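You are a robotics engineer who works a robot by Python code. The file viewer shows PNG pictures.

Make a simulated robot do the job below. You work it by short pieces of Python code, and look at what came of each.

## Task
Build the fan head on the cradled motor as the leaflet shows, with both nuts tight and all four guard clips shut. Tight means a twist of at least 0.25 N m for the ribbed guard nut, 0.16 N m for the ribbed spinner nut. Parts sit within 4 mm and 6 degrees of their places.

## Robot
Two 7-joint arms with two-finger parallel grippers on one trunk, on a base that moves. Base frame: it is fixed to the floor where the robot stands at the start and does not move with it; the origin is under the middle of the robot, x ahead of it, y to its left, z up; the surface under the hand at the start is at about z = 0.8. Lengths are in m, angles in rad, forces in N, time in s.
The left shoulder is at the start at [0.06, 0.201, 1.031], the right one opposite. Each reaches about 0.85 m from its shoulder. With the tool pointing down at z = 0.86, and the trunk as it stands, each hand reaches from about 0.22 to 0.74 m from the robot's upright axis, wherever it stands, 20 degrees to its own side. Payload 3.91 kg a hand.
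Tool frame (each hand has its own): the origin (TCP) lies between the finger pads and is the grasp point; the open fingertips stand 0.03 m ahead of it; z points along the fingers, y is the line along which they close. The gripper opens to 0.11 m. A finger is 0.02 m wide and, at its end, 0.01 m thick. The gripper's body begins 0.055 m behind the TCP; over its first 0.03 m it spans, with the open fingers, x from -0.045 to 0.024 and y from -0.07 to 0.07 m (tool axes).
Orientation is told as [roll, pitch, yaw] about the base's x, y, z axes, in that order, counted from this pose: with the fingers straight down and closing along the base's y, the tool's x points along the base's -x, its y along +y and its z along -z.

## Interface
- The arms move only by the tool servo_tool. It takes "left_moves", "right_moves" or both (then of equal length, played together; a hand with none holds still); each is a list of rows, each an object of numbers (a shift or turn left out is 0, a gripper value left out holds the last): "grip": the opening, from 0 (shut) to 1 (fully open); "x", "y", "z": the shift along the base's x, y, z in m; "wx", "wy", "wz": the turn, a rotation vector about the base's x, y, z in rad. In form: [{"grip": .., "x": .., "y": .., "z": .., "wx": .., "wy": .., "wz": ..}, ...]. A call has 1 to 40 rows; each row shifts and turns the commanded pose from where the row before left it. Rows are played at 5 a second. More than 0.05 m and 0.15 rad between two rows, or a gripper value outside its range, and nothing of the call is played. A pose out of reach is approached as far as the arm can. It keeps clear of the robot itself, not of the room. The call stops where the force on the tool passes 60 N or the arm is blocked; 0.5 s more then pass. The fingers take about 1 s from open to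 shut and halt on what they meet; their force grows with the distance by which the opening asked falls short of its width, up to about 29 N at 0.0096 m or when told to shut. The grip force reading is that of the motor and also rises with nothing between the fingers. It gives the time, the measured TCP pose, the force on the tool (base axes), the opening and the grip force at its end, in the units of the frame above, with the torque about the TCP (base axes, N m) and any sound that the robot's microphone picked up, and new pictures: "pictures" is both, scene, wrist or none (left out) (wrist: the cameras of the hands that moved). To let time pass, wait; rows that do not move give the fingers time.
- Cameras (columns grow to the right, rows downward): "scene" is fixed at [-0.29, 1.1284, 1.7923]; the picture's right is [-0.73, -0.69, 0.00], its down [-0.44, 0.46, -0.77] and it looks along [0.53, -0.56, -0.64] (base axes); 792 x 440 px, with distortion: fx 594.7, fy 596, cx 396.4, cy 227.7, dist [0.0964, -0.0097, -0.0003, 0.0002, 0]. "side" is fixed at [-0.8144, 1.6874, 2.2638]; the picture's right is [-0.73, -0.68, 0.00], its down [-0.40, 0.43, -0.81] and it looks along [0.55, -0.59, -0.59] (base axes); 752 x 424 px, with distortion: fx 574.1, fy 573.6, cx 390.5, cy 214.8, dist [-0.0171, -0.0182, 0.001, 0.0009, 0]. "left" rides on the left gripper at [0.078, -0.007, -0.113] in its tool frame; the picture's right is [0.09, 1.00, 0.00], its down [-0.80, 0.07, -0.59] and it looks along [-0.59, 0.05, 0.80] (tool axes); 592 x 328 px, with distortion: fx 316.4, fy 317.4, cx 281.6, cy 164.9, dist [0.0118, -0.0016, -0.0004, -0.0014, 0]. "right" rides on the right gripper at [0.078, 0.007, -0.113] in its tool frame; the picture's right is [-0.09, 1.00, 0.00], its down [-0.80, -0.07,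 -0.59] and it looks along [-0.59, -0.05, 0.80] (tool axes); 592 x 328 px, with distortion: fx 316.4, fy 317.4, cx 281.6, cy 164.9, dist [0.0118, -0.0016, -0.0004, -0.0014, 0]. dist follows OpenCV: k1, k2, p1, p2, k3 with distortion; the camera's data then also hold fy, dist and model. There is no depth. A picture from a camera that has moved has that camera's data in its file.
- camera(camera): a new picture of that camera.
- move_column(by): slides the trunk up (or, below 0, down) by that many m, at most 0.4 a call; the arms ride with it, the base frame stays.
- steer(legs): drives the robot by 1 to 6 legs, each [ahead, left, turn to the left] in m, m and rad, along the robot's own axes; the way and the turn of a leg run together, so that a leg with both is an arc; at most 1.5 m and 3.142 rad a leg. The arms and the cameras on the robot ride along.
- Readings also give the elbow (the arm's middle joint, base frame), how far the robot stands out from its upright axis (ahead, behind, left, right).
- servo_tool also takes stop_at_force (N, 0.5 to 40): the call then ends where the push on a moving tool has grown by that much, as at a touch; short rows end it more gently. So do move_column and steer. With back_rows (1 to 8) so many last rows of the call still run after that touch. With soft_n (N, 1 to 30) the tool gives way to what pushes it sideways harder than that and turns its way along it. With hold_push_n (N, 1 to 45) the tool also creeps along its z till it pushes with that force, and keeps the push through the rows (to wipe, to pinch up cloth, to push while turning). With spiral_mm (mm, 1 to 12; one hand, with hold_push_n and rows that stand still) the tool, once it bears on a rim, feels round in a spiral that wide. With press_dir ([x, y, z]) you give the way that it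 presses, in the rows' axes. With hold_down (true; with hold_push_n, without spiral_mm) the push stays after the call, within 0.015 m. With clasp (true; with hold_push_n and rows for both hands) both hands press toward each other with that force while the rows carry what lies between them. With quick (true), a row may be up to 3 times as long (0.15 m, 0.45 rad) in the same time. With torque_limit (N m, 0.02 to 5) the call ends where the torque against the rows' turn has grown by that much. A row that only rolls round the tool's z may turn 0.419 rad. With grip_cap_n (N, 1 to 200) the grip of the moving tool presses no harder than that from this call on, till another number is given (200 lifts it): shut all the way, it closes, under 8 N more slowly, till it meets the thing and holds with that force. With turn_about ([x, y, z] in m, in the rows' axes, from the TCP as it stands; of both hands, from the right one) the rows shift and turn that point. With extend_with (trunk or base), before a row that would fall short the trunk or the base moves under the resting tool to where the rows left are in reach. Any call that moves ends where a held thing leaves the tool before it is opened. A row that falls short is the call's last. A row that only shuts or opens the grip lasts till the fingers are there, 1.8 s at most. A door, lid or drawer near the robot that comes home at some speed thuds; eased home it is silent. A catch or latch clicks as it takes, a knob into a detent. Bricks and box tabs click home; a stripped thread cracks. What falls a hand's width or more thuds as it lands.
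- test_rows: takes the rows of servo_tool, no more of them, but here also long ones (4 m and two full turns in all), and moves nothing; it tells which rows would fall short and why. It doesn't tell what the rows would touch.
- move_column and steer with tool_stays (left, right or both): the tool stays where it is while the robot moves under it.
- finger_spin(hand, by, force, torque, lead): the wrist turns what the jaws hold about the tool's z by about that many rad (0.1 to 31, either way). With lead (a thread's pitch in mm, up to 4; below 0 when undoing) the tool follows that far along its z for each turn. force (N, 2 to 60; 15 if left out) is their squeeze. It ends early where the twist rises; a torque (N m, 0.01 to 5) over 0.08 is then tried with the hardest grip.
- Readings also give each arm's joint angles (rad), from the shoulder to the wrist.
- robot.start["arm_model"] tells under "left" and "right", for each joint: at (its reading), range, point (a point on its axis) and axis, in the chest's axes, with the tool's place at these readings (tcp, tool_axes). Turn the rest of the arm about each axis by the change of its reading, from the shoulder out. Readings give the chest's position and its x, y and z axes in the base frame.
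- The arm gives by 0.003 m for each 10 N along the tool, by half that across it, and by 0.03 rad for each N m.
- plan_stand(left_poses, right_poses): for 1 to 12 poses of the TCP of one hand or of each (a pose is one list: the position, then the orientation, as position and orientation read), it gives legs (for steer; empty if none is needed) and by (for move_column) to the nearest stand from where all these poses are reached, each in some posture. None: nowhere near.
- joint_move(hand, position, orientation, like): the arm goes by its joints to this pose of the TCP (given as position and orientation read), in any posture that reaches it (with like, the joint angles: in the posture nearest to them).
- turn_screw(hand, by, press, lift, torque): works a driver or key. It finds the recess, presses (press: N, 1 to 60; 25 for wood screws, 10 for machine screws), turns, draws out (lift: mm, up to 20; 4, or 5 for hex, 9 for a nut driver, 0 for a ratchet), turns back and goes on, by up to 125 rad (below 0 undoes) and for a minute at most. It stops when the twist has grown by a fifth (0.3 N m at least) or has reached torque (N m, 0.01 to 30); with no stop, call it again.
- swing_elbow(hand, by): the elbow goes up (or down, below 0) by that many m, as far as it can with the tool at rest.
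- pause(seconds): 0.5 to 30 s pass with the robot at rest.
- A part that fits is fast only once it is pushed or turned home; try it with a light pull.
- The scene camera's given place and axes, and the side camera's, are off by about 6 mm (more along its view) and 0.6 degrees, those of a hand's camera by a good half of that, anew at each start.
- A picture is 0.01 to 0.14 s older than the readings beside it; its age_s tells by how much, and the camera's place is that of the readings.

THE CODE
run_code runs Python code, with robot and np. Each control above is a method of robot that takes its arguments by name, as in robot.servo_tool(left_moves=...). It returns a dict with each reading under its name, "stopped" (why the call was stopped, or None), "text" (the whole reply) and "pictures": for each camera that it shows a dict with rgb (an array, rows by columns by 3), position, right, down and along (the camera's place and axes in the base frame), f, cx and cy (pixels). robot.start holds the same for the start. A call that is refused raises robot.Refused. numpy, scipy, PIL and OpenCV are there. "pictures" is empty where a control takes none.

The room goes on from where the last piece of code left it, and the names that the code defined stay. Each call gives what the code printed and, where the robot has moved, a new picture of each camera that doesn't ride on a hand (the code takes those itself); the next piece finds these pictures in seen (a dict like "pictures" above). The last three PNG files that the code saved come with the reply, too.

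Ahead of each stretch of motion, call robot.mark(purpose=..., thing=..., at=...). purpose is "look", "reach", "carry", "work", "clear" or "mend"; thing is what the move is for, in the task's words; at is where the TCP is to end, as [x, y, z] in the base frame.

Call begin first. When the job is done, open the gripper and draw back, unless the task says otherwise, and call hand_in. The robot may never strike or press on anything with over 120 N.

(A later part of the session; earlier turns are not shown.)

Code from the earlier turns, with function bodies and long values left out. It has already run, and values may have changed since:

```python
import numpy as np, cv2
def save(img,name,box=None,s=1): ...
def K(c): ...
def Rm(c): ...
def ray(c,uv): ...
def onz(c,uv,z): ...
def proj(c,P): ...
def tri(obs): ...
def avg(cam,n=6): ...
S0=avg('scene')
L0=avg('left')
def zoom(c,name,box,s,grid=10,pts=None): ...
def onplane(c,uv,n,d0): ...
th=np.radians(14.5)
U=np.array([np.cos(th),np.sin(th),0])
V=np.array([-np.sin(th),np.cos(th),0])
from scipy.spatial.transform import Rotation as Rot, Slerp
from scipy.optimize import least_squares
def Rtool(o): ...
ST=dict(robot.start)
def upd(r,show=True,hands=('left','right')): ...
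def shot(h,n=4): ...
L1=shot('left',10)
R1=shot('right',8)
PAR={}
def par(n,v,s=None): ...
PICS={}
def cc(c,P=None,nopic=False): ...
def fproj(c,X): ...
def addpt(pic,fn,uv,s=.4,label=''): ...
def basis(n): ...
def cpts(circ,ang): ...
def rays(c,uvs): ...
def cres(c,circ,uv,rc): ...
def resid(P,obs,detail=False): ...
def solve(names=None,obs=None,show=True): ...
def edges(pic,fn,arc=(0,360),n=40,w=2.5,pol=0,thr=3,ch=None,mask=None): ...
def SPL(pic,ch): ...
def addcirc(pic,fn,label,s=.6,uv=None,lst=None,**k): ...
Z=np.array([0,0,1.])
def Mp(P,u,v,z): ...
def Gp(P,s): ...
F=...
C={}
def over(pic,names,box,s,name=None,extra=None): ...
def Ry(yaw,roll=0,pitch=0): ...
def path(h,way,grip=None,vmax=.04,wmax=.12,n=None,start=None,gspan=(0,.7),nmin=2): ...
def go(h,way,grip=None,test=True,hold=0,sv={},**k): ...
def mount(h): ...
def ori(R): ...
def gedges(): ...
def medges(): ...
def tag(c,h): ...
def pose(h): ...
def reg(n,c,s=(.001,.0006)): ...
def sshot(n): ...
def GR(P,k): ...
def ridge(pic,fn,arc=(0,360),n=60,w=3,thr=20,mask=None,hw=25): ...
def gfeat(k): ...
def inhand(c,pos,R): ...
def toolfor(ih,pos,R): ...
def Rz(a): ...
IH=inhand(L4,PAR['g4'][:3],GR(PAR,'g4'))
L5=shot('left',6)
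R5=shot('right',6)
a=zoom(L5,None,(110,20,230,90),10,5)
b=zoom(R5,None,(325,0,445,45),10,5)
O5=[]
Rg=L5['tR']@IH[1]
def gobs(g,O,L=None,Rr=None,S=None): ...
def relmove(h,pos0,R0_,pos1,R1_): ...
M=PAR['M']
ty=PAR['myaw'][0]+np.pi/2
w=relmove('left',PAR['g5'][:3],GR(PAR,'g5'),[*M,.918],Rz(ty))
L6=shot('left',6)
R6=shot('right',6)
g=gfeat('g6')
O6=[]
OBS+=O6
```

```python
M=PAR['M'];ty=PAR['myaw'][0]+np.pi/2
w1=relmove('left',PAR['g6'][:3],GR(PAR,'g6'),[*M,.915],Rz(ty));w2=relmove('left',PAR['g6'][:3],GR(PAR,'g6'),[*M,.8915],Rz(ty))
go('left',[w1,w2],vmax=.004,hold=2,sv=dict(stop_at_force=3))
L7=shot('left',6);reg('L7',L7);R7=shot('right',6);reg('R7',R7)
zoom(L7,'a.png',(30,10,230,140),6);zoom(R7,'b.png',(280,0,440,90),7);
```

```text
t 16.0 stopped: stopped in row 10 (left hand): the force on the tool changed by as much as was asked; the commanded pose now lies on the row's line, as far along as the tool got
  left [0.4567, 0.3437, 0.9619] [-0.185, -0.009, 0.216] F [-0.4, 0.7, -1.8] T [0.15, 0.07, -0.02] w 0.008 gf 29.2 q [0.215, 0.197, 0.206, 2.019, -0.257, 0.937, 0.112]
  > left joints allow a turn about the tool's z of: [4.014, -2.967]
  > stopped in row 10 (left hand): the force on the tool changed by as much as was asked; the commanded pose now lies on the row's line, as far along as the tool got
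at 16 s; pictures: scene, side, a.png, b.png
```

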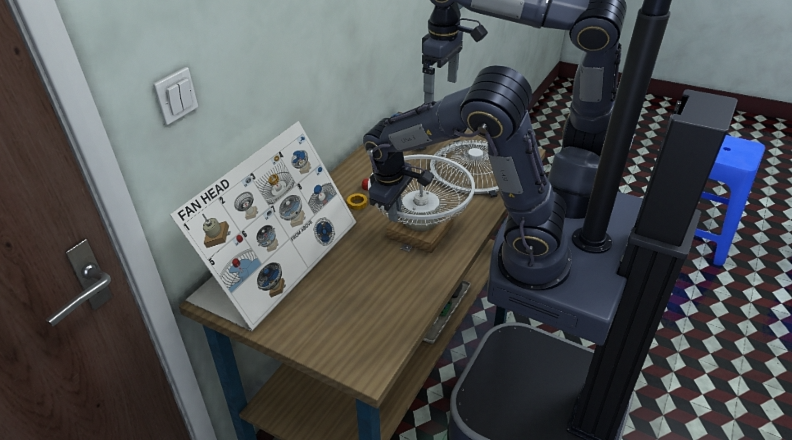

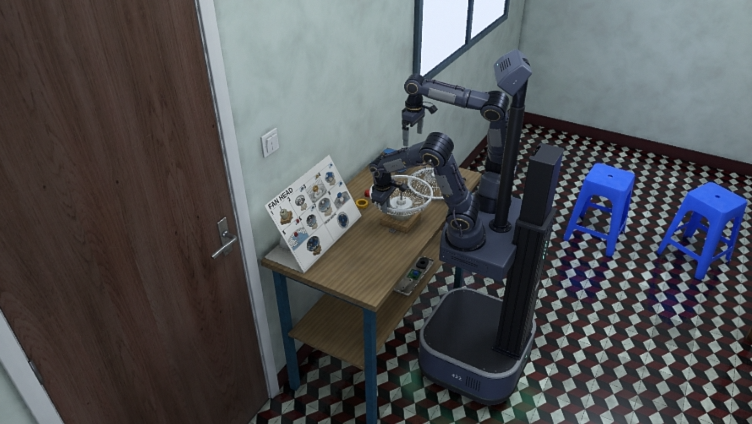

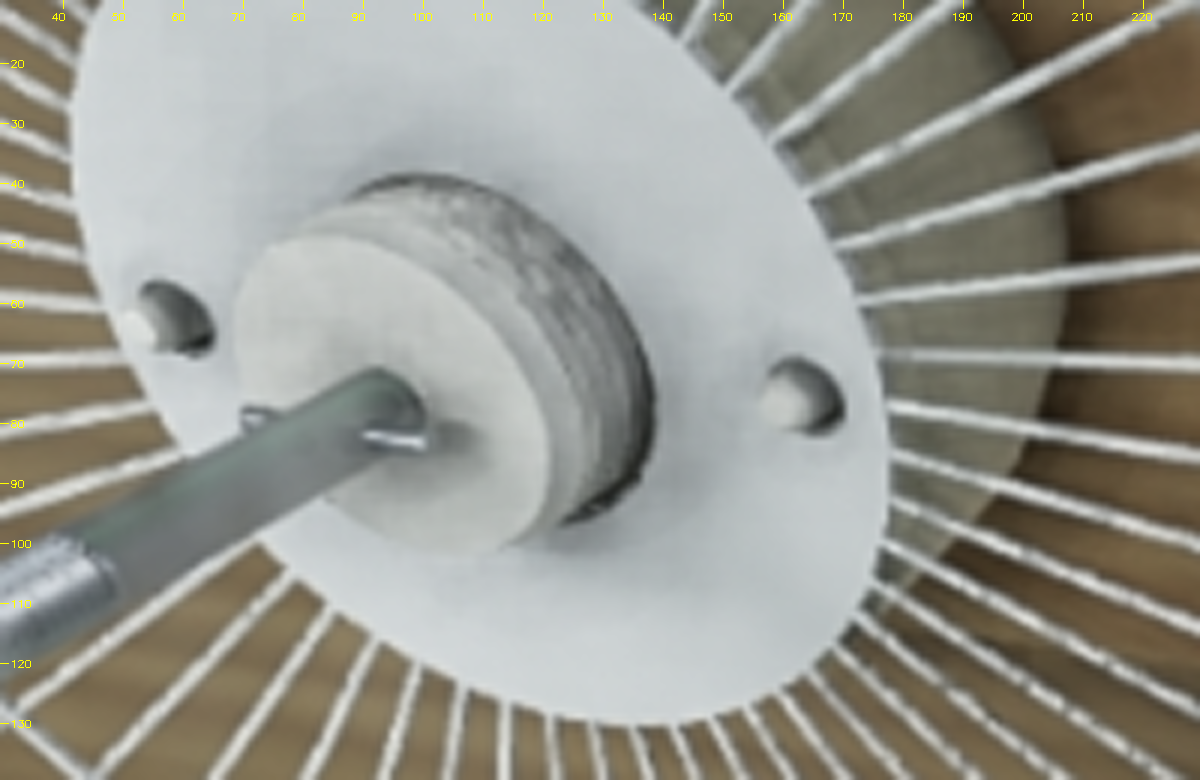

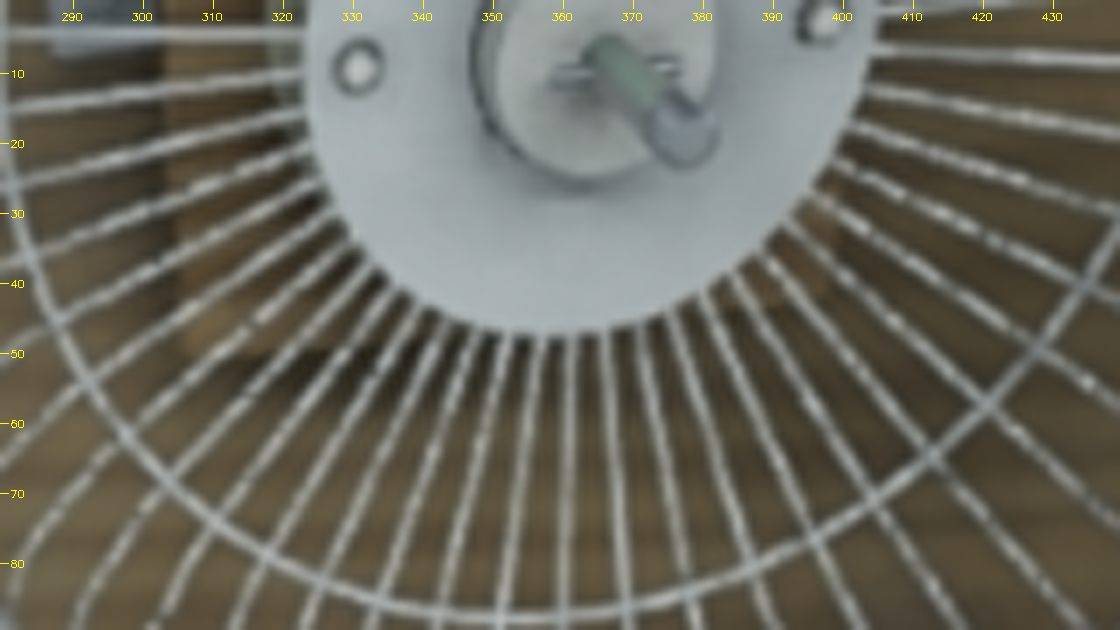

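```python
def UV(p): p=np.array(p);return np.array([p@U,p@V,p[2]]).round(4)
cS=cc(S0);cR=cc(R1);cL=cc(L1)
print('leaf BR',UV(onz(cS,(355.8,221.8),.80)),UV(onz(cR,(379.2,99.2),.80)),'BL',UV(onz(cS,(251.7,331),.80)))
v0=onz(cR,(379.2,99.2),.80)@V
print('leaf TR',UV(onplane(cS,(298.5,120.7),V,v0)),'edge in R1',UV(onplane(cR,(402,200),V,v0)),'back foot',UV(onz(cR,(371,186),.797)))
print('yel',UV(PAR['p_yel']),'M',UV([*PAR['M'],0]))
tp,tR=L0['tp'],L0['tR']
im=zoom(S0,None,(420,10,530,175),6,10)
for z,col in((-.055,(255,0,0)),(-.085,(0,255,0)),(-.11,(0,255,255))):
    q=fproj(cS,[tp+tR@np.array([x,y,z]) for x,y in((-.045,-.07),(.024,-.07),(.024,.07),(-.045,.07))])
    cv2.polylines(im,[((q-[420,10]+.5)*6).astype(np.int32)],True,col,1)
q=fproj(cS,[tp+tR@np.array([.078,-.007,-.113])]);cv2.circle(im,tuple(((q[0]-[420,10]+.5)*6).astype(int)),4,(255,0,255),-1)
save(im,'a.png');save(R7,'b.png',None,2)
```

```text
leaf BR [0.691  0.1402 0.8   ] [0.6907 0.1436 0.8   ] BL [0.6909 0.5647 0.8   ]
leaf TR [0.8374 0.1436 1.0639] edge in R1 [0.7708 0.1436 0.9593] back foot [0.8828 0.1437 0.797 ]
yel [0.7323 0.0675 0.8117] M [0.5265 0.0894 0.    ]
at 16 s; pictures: a.png, b.png
```

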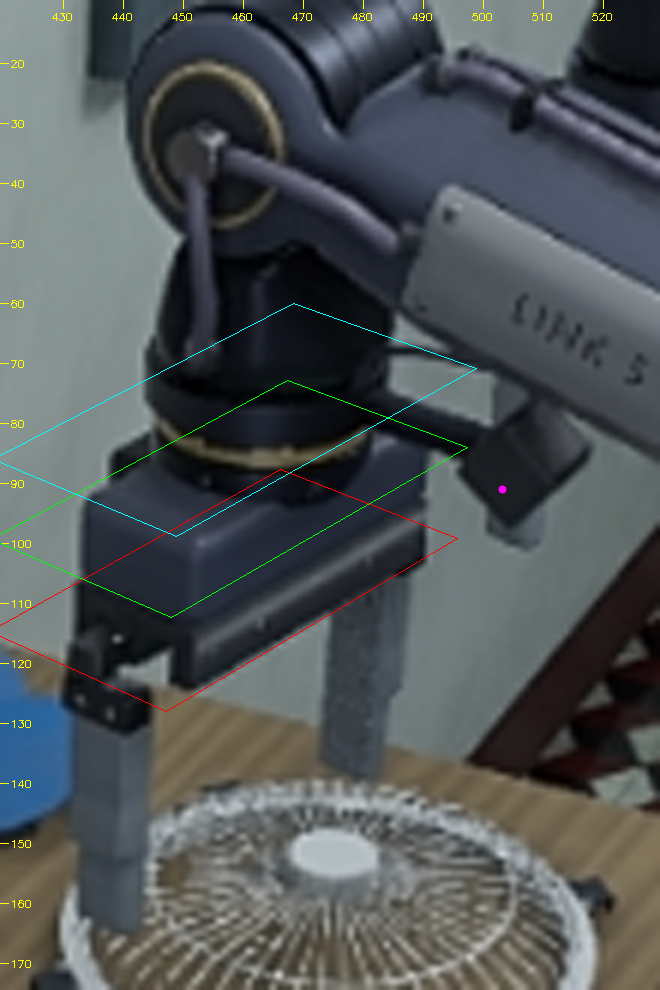

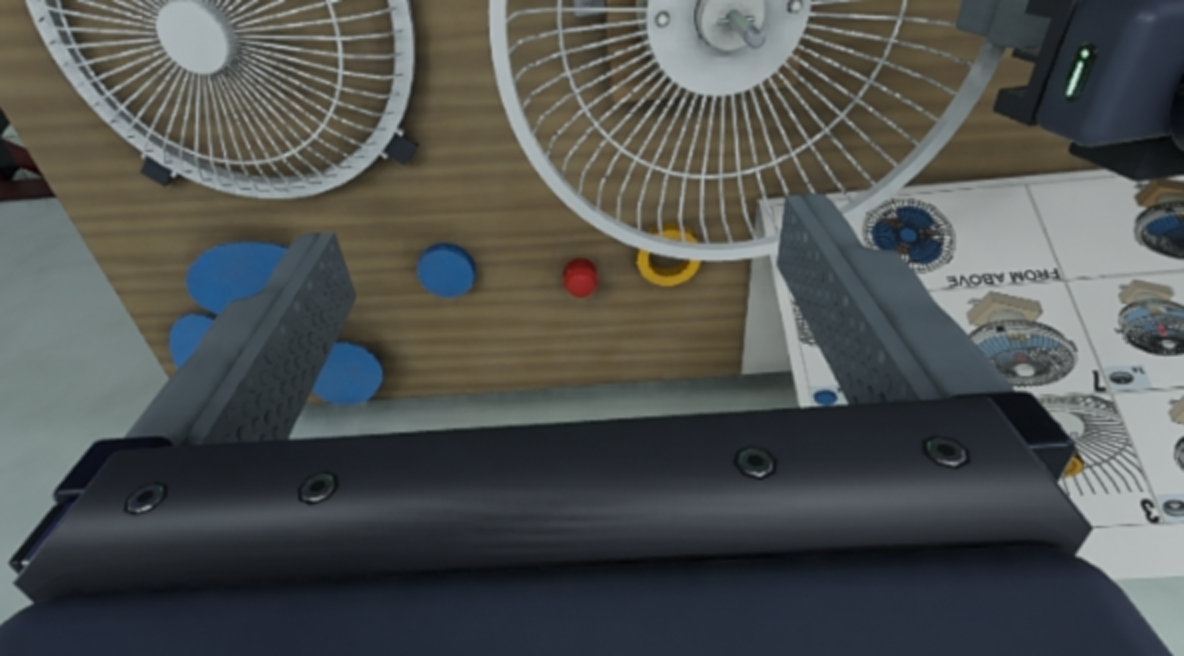

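```python
p,R=pose('left')
robot.mark(purpose='clear',thing='rear guard',at=[float(p[0]),float(p[1])+.005,1.02])
rows=[dict(z=-.0015),dict(grip=.22)]
up=-R[:,2]*.055
rows+=path('left',[(p+up,R)],start=(p-[0,0,.0015],R),vmax=.025)
upd(robot.servo_tool(left_moves=rows),hands=('left',))
L8=shot('left',4);reg('L8',L8);R8=shot('right',4);reg('R8',R8)
zoom(L8,'a.png',(30,0,300,140),4);zoom(R8,'b.png',(240,0,500,140),4);
```

```text
t 18.4 stopped: None
  left [0.4541, 0.3536, 1.0149] [-0.185, -0.009, 0.216] F [-0.3, -0.1, 0.4] T [-0.02, 0.02, -0.01] w 0.0244 gf 0.1 q [0.204, 0.105, 0.218, 1.927, -0.209, 1.121, 0.075]
  > left joints allow a turn about the tool's z of: [3.142, -2.967]
at 18 s; pictures: scene, side, a.png, b.png
```

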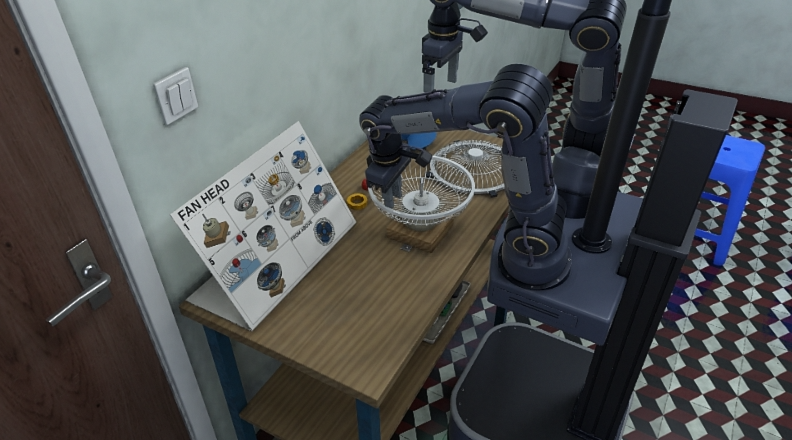

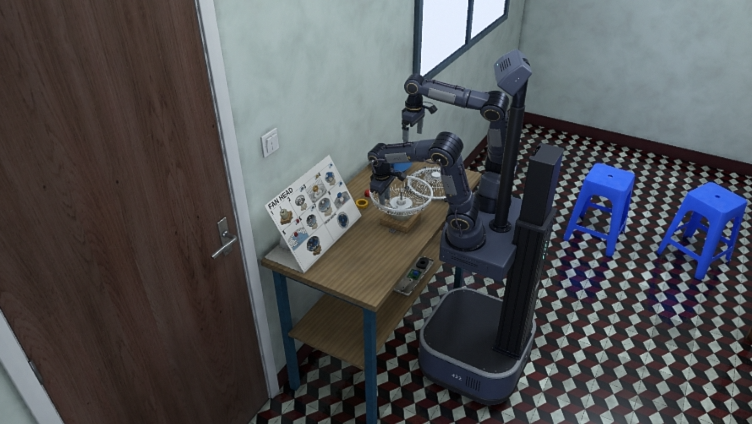

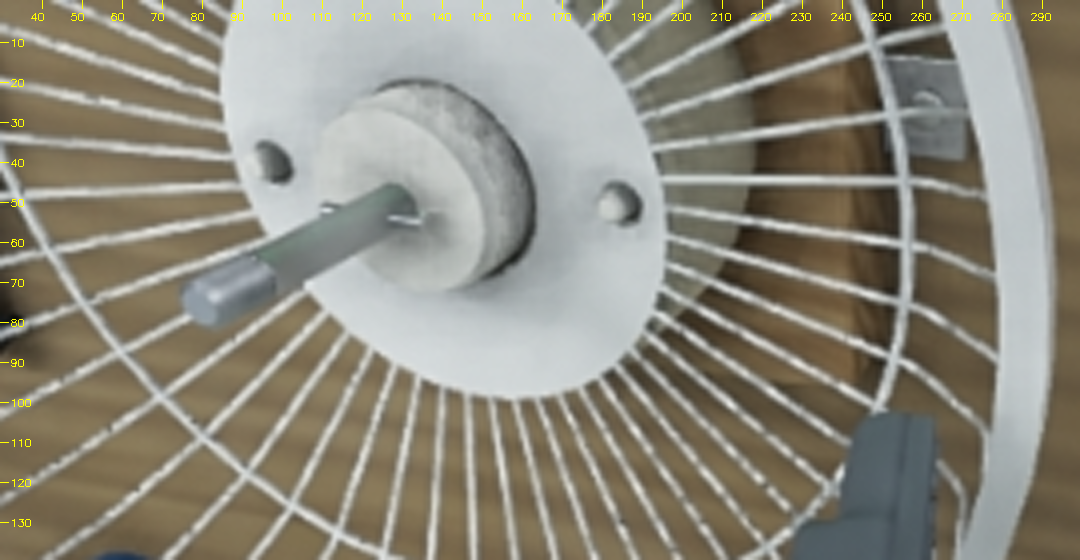

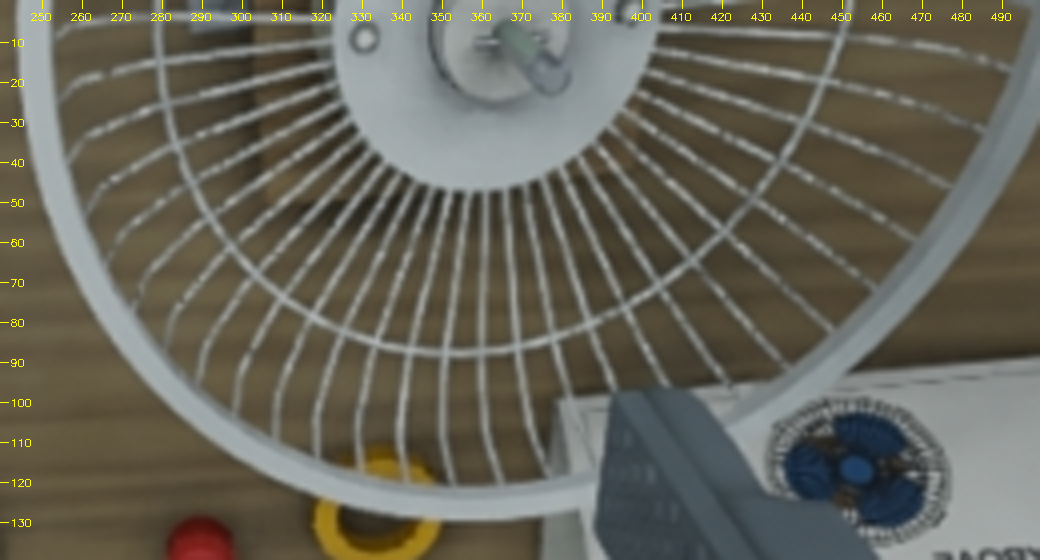

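```python
par('g8',[*PAR['M'],.893,0,0,ty]);g=gfeat('g8');O8=[]
for pic,d in {'L8':dict(tip=(80.3,75.7))}.items():
    for k,uv in d.items(): O8.append(('pt',pic,F[k],np.array(uv),.5,k))
for it in range(2):
    gobs(g,O8,'L8','R8');solve(['g8','pic_L8','pic_R8'],O8,show=False)
print(PAR['g8'].round(4))
def both(wl,wr,gl=None,gr=None,kl={},kr={},hold=0,sv={}):
    a=path('left',wl,gl,**kl);b=path('right',wr,gr,**kr);n=max(len(a),len(b))
    a=path('left',wl,gl,n=n,**kl)+[{'x':0.}]*hold;b=path('right',wr,gr,n=n,**kr)+[{'x':0.}]*hold
    t=robot.test_rows(left_moves=a,right_moves=b)['text']
    if 'every row is in reach' not in t: print(t);raise RuntimeError('reach')
    return upd(robot.servo_tool(left_moves=a,right_moves=b,**sv))
Y=PAR['p_yel'];yy=th+np.radians(52)
robot.mark(purpose='reach',thing='guard nut',at=[float(Y[0]),float(Y[1]),.833])
both([([.58,.28,1.03],Ry(.7,-.06)),([Y[0]-.004,Y[1],.985],Ry(yy)),([Y[0],Y[1],.875],Ry(yy))],[([.80,-.09,.98],Ry(th))],gl=.66,gr=.66)
L9=shot('left',6);reg('L9',L9);R9=shot('right',6);reg('R9',R9)
zoom(L9,'a.png',(190,20,390,190),6);zoom(R9,'b.png',(130,0,430,200),4);
```

```text
[ 4.8790e-01  2.1850e-01  8.9400e-01 -1.0000e-03 -9.0000e-04  1.8218e+00]
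right hand would fall short: row 9, 10, 11, 12, 13 (row 9: joint 1 at its end (1 is at the shoulder); short by 0.031 m and 0.0 rad; another posture of the arm reaches the last pose; with extend_with the robot looks for a place from which the rows are in reach)
Traceback (most recent call last):
  File "code29", line 16, in <module>
    both([([.58,.28,1.03],Ry(.7,-.06)),([Y[0]-.004,Y[1],.985],Ry(yy)),([Y[0],Y[1],.875],Ry(yy))],[([.80,-.09,.98],Ry(th))],gl=.66,gr=.66)
    ~~~~^^^^^^^^^^^^^^^^^^^^^^^^^^^^^^^^^^^^^^^^^^^^^^^^^^^^^^^^^^^^^^^^^^^^^^^^^^^^^^^^^^^^^^^^^^^^^^^^^^^^^^^^^^^^^^^^^^^^^^^^^^^^^^^^^
  File "code29", line 12, in both
    if 'every row is in reach' not in t: print(t);raise RuntimeError('reach')
                                                  ^^^^^^^^^^^^^^^^^^^^^^^^^^^
RuntimeError: reach
at 18 s; pictures: scene, side
```

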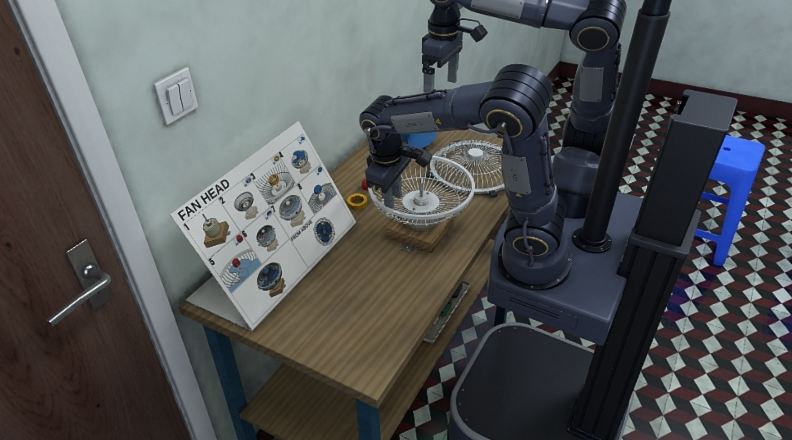

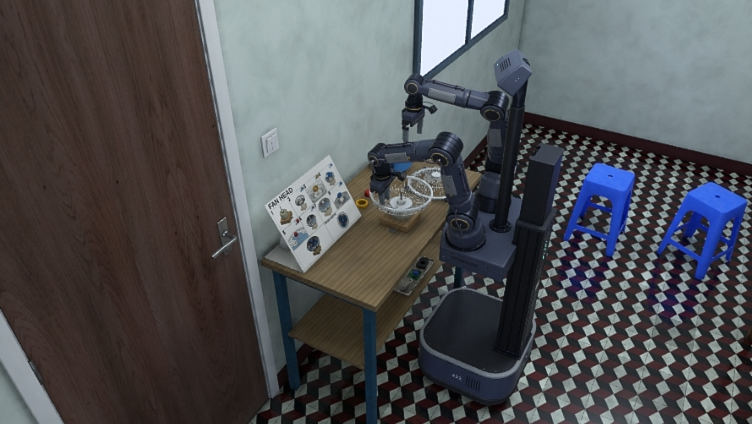

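```python
AM=robot.start['arm_model']
def FK(h,q,pts=False):
    m=AM[h];R=np.eye(3);t=np.zeros(3);out=[]
    for i in range(7):
        a=np.array(m['axis'][i],float);a/=np.linalg.norm(a);p=np.array(m['point'][i]);out.append(R@p+t)
        Ri=Rot.from_rotvec(a*(q[i]-m['at'][i])).as_matrix();t=t+R@(p-Ri@p);R=R@Ri
    CA=np.array(ST['chest axes'],float).T;cp=np.array(ST['chest position'])
    P=CA@(R@np.array(m['tcp'])+t)+cp;Rt=CA@R@np.array(m['tool_axes']).T
    return (P,Rt,np.array(out)@CA.T+cp) if pts else (P,Rt)
for h in('left','right'):
    P,Rt=FK(h,ST[h+'_joint angles']);print(P.round(4),ST[h+'_position'],ori(Rt).round(3))
def IK(h,P,R,q0,w=.01):
    lo,hi=np.array(AM[h]['range']).T
    def f(q):
        p,r=FK(h,q);return np.r_[p-P,.3*Rot.from_matrix(r@R.T).as_rotvec(),w*(q-q0)*.1]
    s=least_squares(f,np.clip(q0,lo+.01,hi-.01),bounds=(lo,hi));return s.x,np.linalg.norm(s.fun[:6])
qr=np.array(ST['right_joint angles'])
for q0 in ([0,.6,0,1.,0,1.4,0],[.5,.6,0,1.,0,1.4,0],[-.3,.6,.4,1.,0,1.4,0],qr):
    q,e=IK('right',np.array([.80,-.09,.98]),Ry(th),np.array(q0));print(q.round(2),round(e,4),FK('right',q,True)[2][3].round(3))
q,e=IK('right',np.array([.80,-.09,.98]),Ry(th),np.array([0,.6,0,1.,0,1.4,0]))
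for s in np.linspace(0,1,9):
    P,Rt,J=FK('right',qr+(q-qr)*s,True);print(P.round(3),ori(Rt).round(2),J[3].round(3))
```

```text
[0.4528 0.3537 1.0139] [0.4541, 0.3536, 1.0149] [-0.185 -0.007  0.216]
[0.5107 0.1286 1.1801] [0.5128, 0.1282, 1.1802] [-0.001 -0.001  0.244]
[-0.03  0.79 -0.15  0.99 -0.25  1.34 -0.03] 0.0 [ 0.504 -0.158  1.255]
[ 0.03  0.79 -0.02  0.99 -0.34  1.36  0.02] 0.0 [ 0.506 -0.171  1.251]
[ 0.04  0.79 -0.01  0.99 -0.35  1.36  0.02] 0.0 [ 0.506 -0.172  1.251]
[ 2.25 -1.1   1.57  1.52  0.82  1.2  -0.62] 0.1055 [0.396 0.065 1.254]
[0.511 0.129 1.18 ] [-0.   -0.    0.24] [ 0.234 -0.009  1.339]
[0.52 0.07 1.27] [ 0.13 -0.24  0.22] [ 0.21  -0.081  1.359]
[ 0.541 -0.005  1.323] [ 0.29 -0.38  0.14] [ 0.211 -0.153  1.365]
[ 0.583 -0.079  1.331] [ 0.43 -0.42  0.04] [ 0.237 -0.215  1.359]
[ 0.64  -0.132  1.296] [ 0.51 -0.38 -0.02] [ 0.285 -0.258  1.346]
[ 0.7   -0.153  1.228] [ 0.5  -0.29 -0.02] [ 0.345 -0.275  1.327]
[ 0.75  -0.146  1.143] [ 0.4  -0.19  0.03] [ 0.409 -0.263  1.304]
[ 0.783 -0.121  1.055] [ 0.23 -0.09  0.12] [ 0.465 -0.222  1.28 ]
[ 0.8  -0.09  0.98] [ 0.   -0.    0.25] [ 0.504 -0.158  1.255]
at 18 s; pictures: none, as the robot has not moved
```

```python
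Pb=np.array([.815,-.095,.95]);q,e=IK('right',Pb,Ry(th),np.array([0,.6,0,1.,0,1.4,0]));print(q.round(2),e)
robot.mark(purpose='reach',thing='blade',at=Pb.tolist())
upd(robot.joint_move(hand='right',position=Pb.tolist(),orientation=[0,0,float(th)],like=q.tolist()),hands=('right',))
robot.mark(purpose='reach',thing='guard nut',at=[float(Y[0]),float(Y[1]),.833])
go('left',[([.58,.28,1.03],Ry(.7,-.06)),([Y[0]-.004,Y[1],.985],Ry(yy)),([Y[0],Y[1],.875],Ry(yy))],.66,vmax=.035)
L9=shot('left',6);reg('L9',L9);R9=shot('right',6);reg('R9',R9)
zoom(L9,'a.png',(190,20,390,190),6);zoom(R9,'b.png',(130,0,430,200),4);
```

```text
[ 0.    0.86 -0.15  0.95 -0.24  1.31 -0.05] 1.2868221027816645e-06
t 23.6 stopped: None
  right [0.8145, -0.0954, 0.9502] [-0.003, 0.002, 0.256] F [0.7, -0.7, 1.2] T [-0.02, -0.02, 0.0] w 0.1099 gf 0.0 q [0.002, 0.855, -0.154, 0.962, -0.243, 1.302, -0.051]
t 27.4 stopped: None
  left [0.693, 0.2492, 0.8768] [-0.002, -0.001, 1.166] F [0.7, 0.0, -0.3] T [-0.02, -0.02, 0.02] w 0.0723 gf 0.0 q [-0.222, 0.99, 0.066, 1.197, -0.449, 1.091, 1.417]
  > left joints allow a turn about the tool's z of: [4.712, -2.269]
at 27 s; pictures: scene, side, a.png, b.png
```

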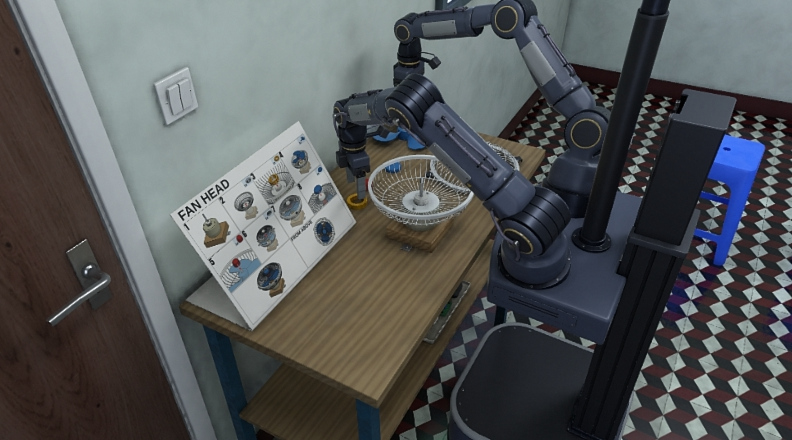

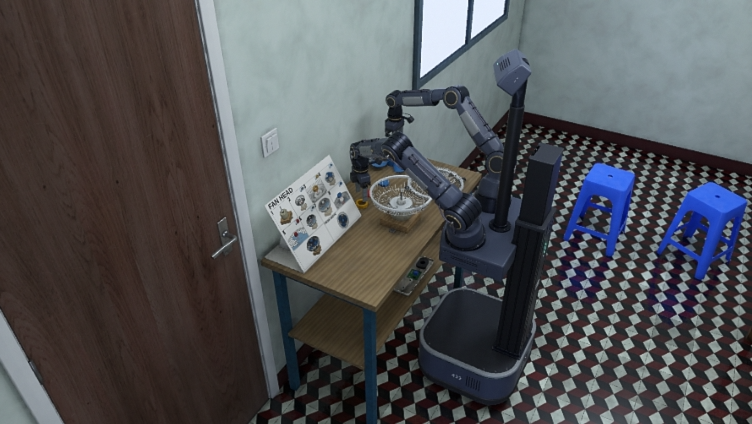

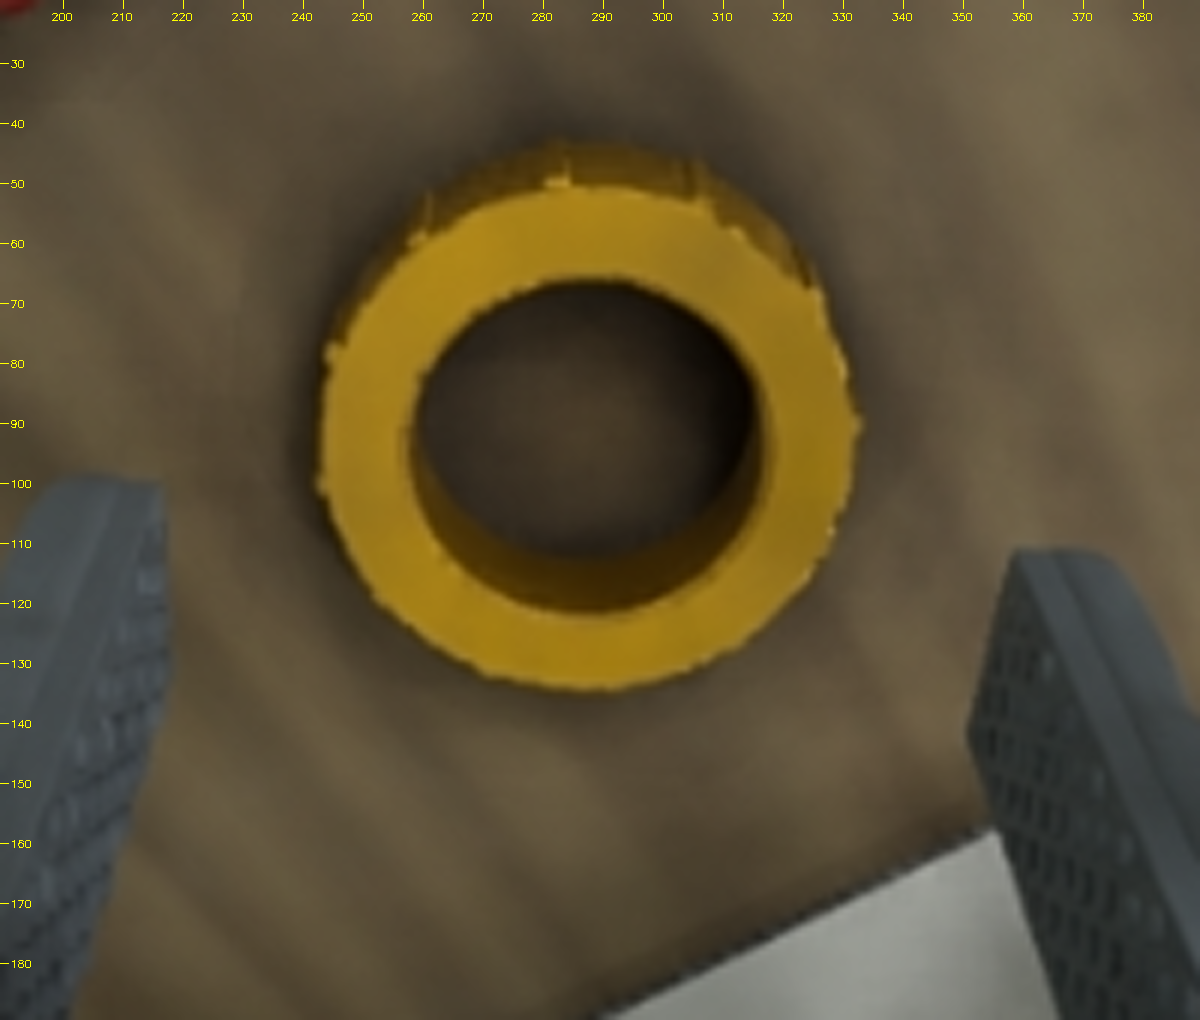

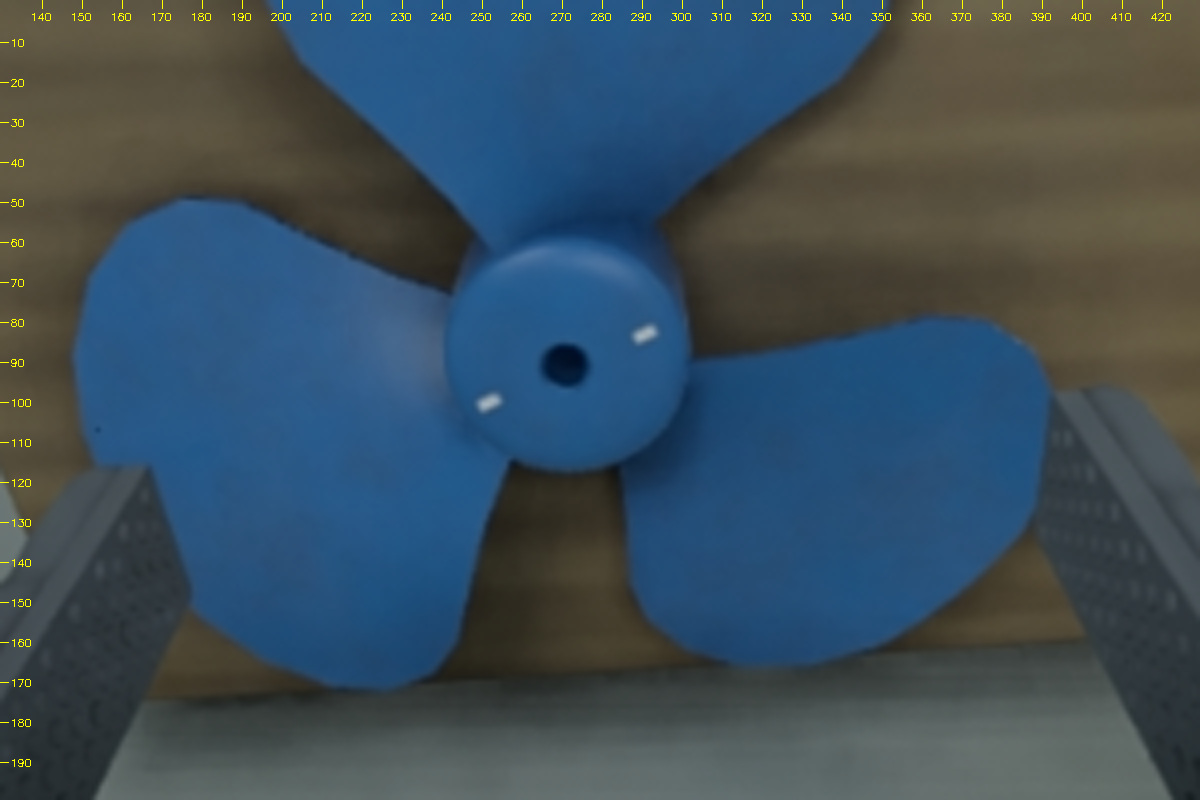

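```python
par('yn',[.027,.018,.015])
C['yo']=lambda P:(P['p_yel'],P['yn'][0],Z);C['yi']=lambda P:(P['p_yel'],P['yn'][1],Z);C['yb']=lambda P:(P['p_yel']-Z*P['yn'][2],P['yn'][1],Z)
OY=[]
addcirc('L9',C['yo'],'yo',uv=[(243,92),(287,134.5),(332,92),(290,50.3),(256,123),(320,119),(250,69)],lst=OY)
addcirc('L9',C['yi'],'yi',uv=[(257.7,92),(287,121.8),(318,92),(288,65.8),(266,113.5),(309,73)],lst=OY)
addcirc('L9',C['yb'],'yb',uv=[(287,112.3),(270,107),(304,107)],lst=OY)
solve(['p_yel','yn'],OY+[o for o in OBS if o[5]=='yel'])
ych=(.6,.4,-1)
for it in range(2):
    addcirc('L9',C['yo'],'yo',pol=-1,n=60,ch=ych,thr=15,lst=OY,s=.7);addcirc('L9',C['yi'],'yi',pol=1,n=60,ch=ych,thr=10,lst=OY,s=.6)
    addcirc('R1',C['yo'],'yo',pol=-1,n=24,ch=ych,thr=15,lst=OY,w=1.5);addcirc('R1',C['yi'],'yi',pol=1,n=24,ch=ych,thr=15,lst=OY,w=1.5)
    addcirc('S0',C['yo'],'yo',pol=-1,n=16,ch=ych,thr=10,lst=OY,w=1.5)
    solve(['p_yel','yn','pic_L9'],OY+[o for o in OBS if o[5]=='yel'])
OBS+=OY+O8;solve(show=False);resid(PAR,OY,True)
for k in ['p_yel','yn','g8','M','mz','G','cam_left','cam_right','pic_L9']:print(k,PAR[k].round(4))
print(L9['tp'])
a=zoom(L8,None,(85,15,205,70),10,5);b=zoom(L7,None,(45,45,185,90),8,5);save(np.vstack([a[:,:1120],b]),'a.png')
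```

```text
p_yel [0.6924 0.2504 0.813 ] +- [0.2 0.5 1.2]
yn [0.0274 0.0185 0.0136] +- [0.2 0.2 0.8]
p_yel [0.6923 0.249  0.812 ] +- [0.4 0.2 0.6]
yn [0.0275 0.0183 0.0133] +- [0.1 0.1 0.6]
p_yel [0.6923 0.2489 0.8119] +- [0.4 0.2 0.6]
yn [0.0275 0.0183 0.0133] +- [0.1 0.1 0.6]
L9 yb ('n', 3, 'mean', np.float64(-0.0), 'sd', np.float64(0.13))
L9 yo ('n', 56, 'mean', np.float64(0.0), 'sd', np.float64(0.5))
L9 yi ('n', 60, 'mean', np.float64(-0.01), 'sd', np.float64(0.21))
R1 yo ('n', 19, 'mean', np.float64(-0.13), 'sd', np.float64(0.2))
R1 yi ('n', 24, 'mean', np.float64(0.14), 'sd', np.float64(0.18))
S0 yo ('n', 16, 'mean', np.float64(-0.21), 'sd', np.float64(0.22))
p_yel [0.6924 0.2497 0.8127]
yn [0.0275 0.0183 0.0133]
g8 [ 4.8790e-01  2.1870e-01  8.9460e-01 -3.0000e-04 -1.2000e-03  1.8218e+00]
M [0.4873 0.2187]
mz [0.8901 0.9111 0.9652 0.8998 0.8317]
G [0.3984 0.547  0.7992]
cam_left [ 0.0001  0.0021  0.0049 -0.0032  0.0001 -0.0057]
cam_right [ 0.0005 -0.0008  0.0003  0.0012 -0.0015  0.0017]
pic_L9 [ 0.0004 -0.     -0.     -0.     -0.0007 -0.0003]
[0.69324259 0.24993945 0.8778721 ]
at 27 s; pictures: a.png
```

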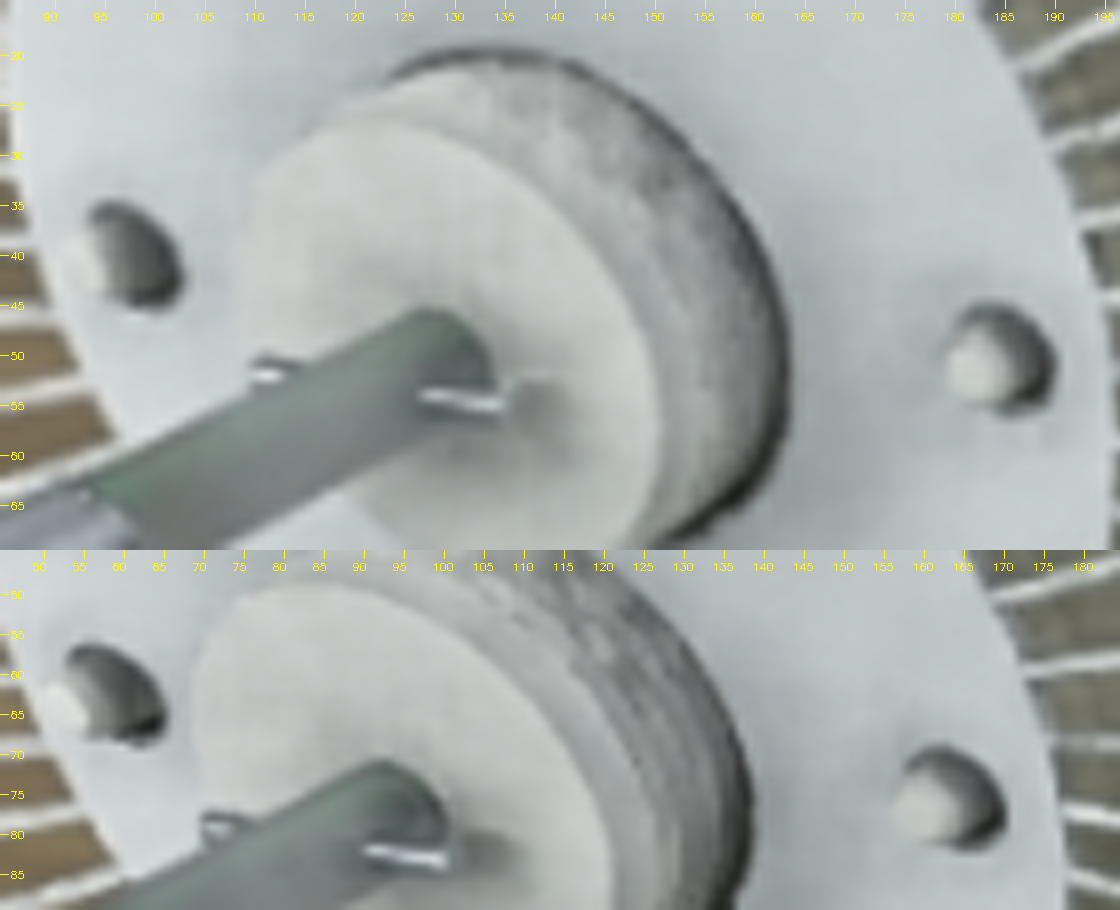

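```python
Y=PAR['p_yel'].copy()
rows=path('left',[([Y[0],Y[1],.8355],Ry(yy))],.6,vmax=.02)+[{'grip':0.3}]
upd(robot.servo_tool(left_moves=rows),hands=('left',))
L10=shot('left',6);reg('L10',L10)
def nfeat(k):
    n=lambda P:Rot.from_rotvec([P[k][3],P[k][4],0]).apply(Z)
    return dict(yo=lambda P:(P[k][:3],P['yn'][0],n(P)),yi=lambda P:(P[k][:3],P['yn'][1],n(P)),yb=lambda P:(P[k][:3]-n(P)*P['yn'][2],P['yn'][1],n(P)))
def fitnut(pic,k,init,box=(190,50,390,210),name='a.png',extra=[]):
    par(k,[*init,0,0],[1,1,1,.03,.03]);f=nfeat(k);O=[]
    for w in (5,2.5):
        addcirc(pic,f['yo'],'yo',pol=-1,n=60,ch=ych,thr=25,lst=O,s=.8,w=w);addcirc(pic,f['yi'],'yi',pol=1,n=60,ch=ych,thr=10,lst=O,s=.5,w=w)
        solve([k],O,show=w<3)
    resid(PAR,O,True);c=cc(PICS[pic]);c0=cc(PICS[pic],nopic=True)
    print('in hand',(PICS[pic]['tR'].T@(PAR[k][:3]-PICS[pic]['tp'])).round(4))
    over(pic,[f['yo'],f['yi'],f['yb']]+extra,box,6,name);return O
O10=fitnut('L10','n10',Y)
```

```text
t 29.2 stopped: None
  left [0.6929, 0.2497, 0.8333] [0.001, 0.0, 1.156] F [-0.2, -0.1, -0.4] T [0.01, 0.0, 0.01] w 0.054 gf 29.5 q [-0.204, 1.059, 0.049, 1.21, -0.459, 1.005, 1.415]
  > left joints allow a turn about the tool's z of: [4.712, -2.269]
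n10 [ 0.6932  0.2498  0.8122  0.0175 -0.0055] +- [0.1 0.2 0.4 8.3 8.5]
L10 yo ('n', 17, 'mean', np.float64(0.12), 'sd', np.float64(0.48))
L10 yi ('n', 59, 'mean', np.float64(-0.12), 'sd', np.float64(0.64))
in hand [ 0.     -0.0001  0.0213]
at 29 s; pictures: scene, side, a.png
```

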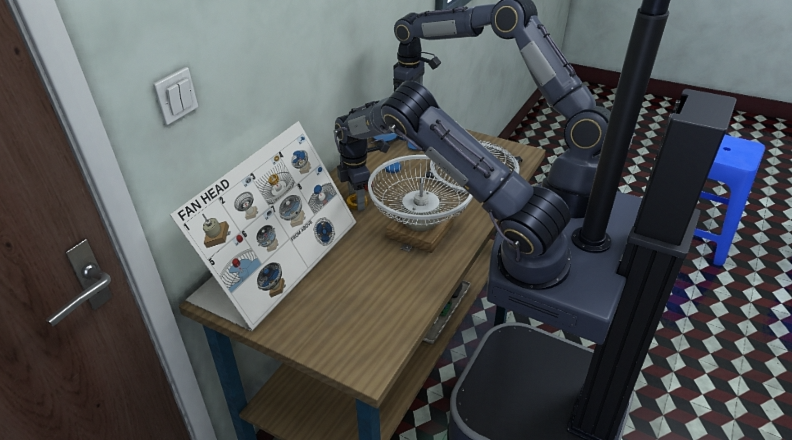

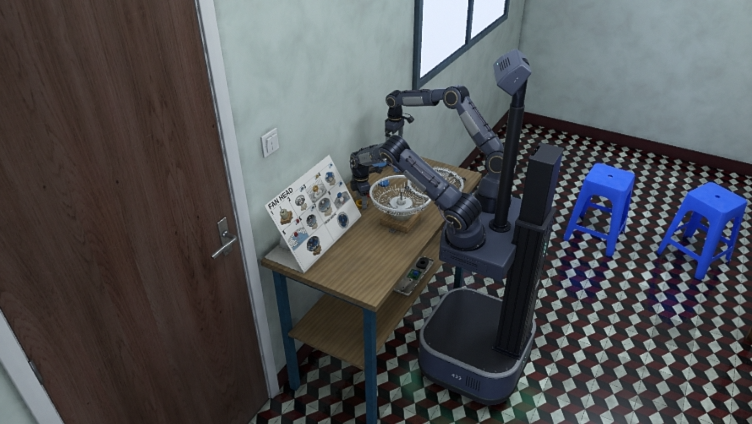

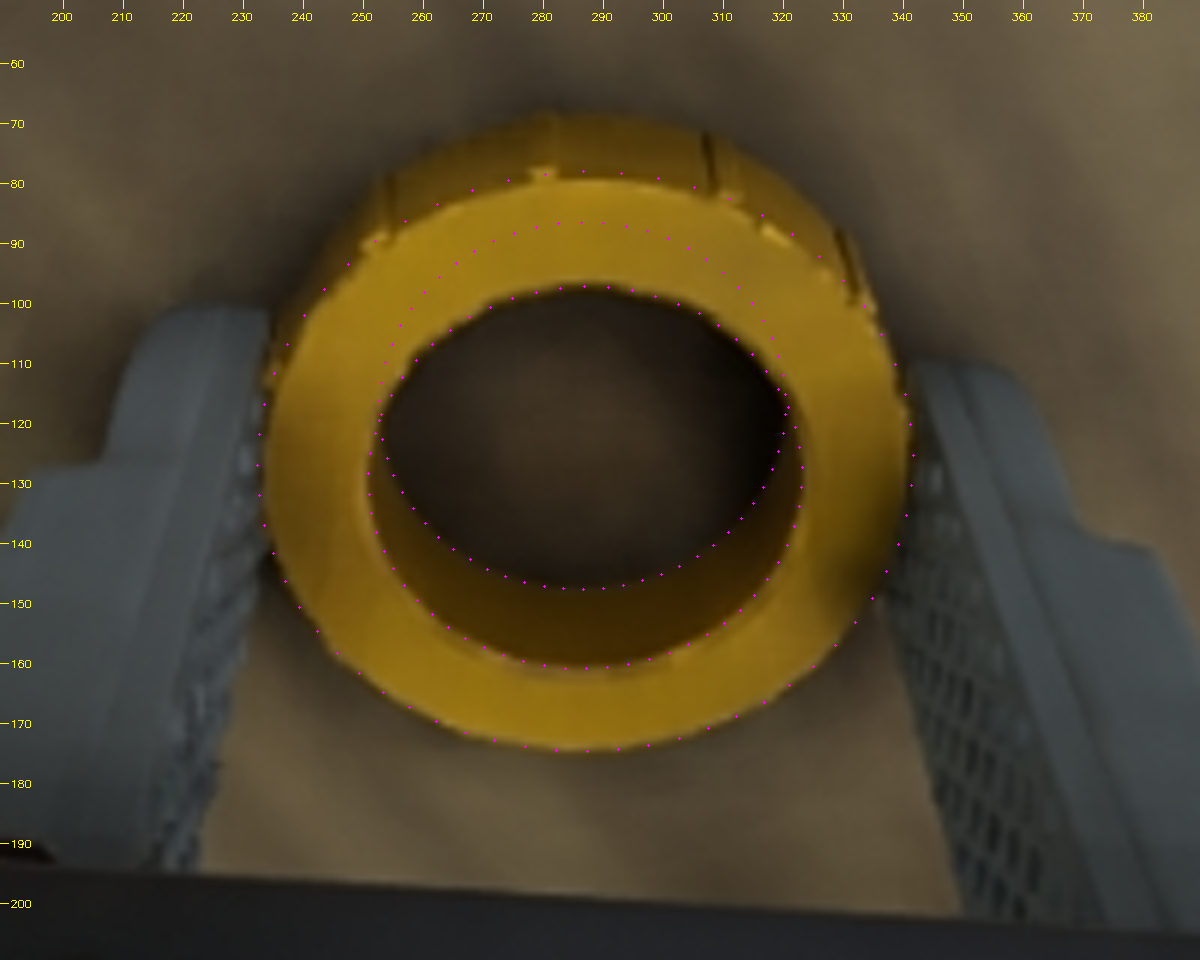

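```python
M=PAR['M'].copy();robot.mark(purpose='carry',thing='guard nut',at=[float(M[0]),float(M[1]),.94])
p,R=pose('left');y2=1.55
go('left',[([p[0],p[1],.96],R),([p[0]-.025,p[1]-.004,1.01],Ry(1.22)),([M[0]+.03,M[1]+.005,1.022],Ry(1.48)),([M[0],M[1],1.005],Ry(y2)),([M[0],M[1],.951],Ry(y2))],vmax=.03,hold=1)
L11=shot('left',6);reg('L11',L11)
O11=fitnut('L11','n11',L11['tp']+L11['tR']@np.array([0,0,.0213]),extra=[C['collar']])
```

```text
t 32.8 stopped: None
  left [0.486, 0.2184, 0.9523] [-0.001, 0.0, 1.548] F [-0.8, 0.1, -0.3] T [0.02, 0.01, 0.04] w 0.054 gf 28.8 q [-0.401, 0.396, 0.038, 1.997, -0.415, 0.941, 2.019]
  > left joints allow a turn about the tool's z of: [5.585, -2.443]
n11 [ 0.4858  0.2179  0.9324  0.0176 -0.0166] +- [0.1 0.2 0.4 8.9 8.5]
L11 yo ('n', 19, 'mean', np.float64(0.85), 'sd', np.float64(0.52))
L11 yi ('n', 56, 'mean', np.float64(-0.23), 'sd', np.float64(0.55))
in hand [0.0007 0.     0.0202]
at 33 s; pictures: scene, side, a.png
```

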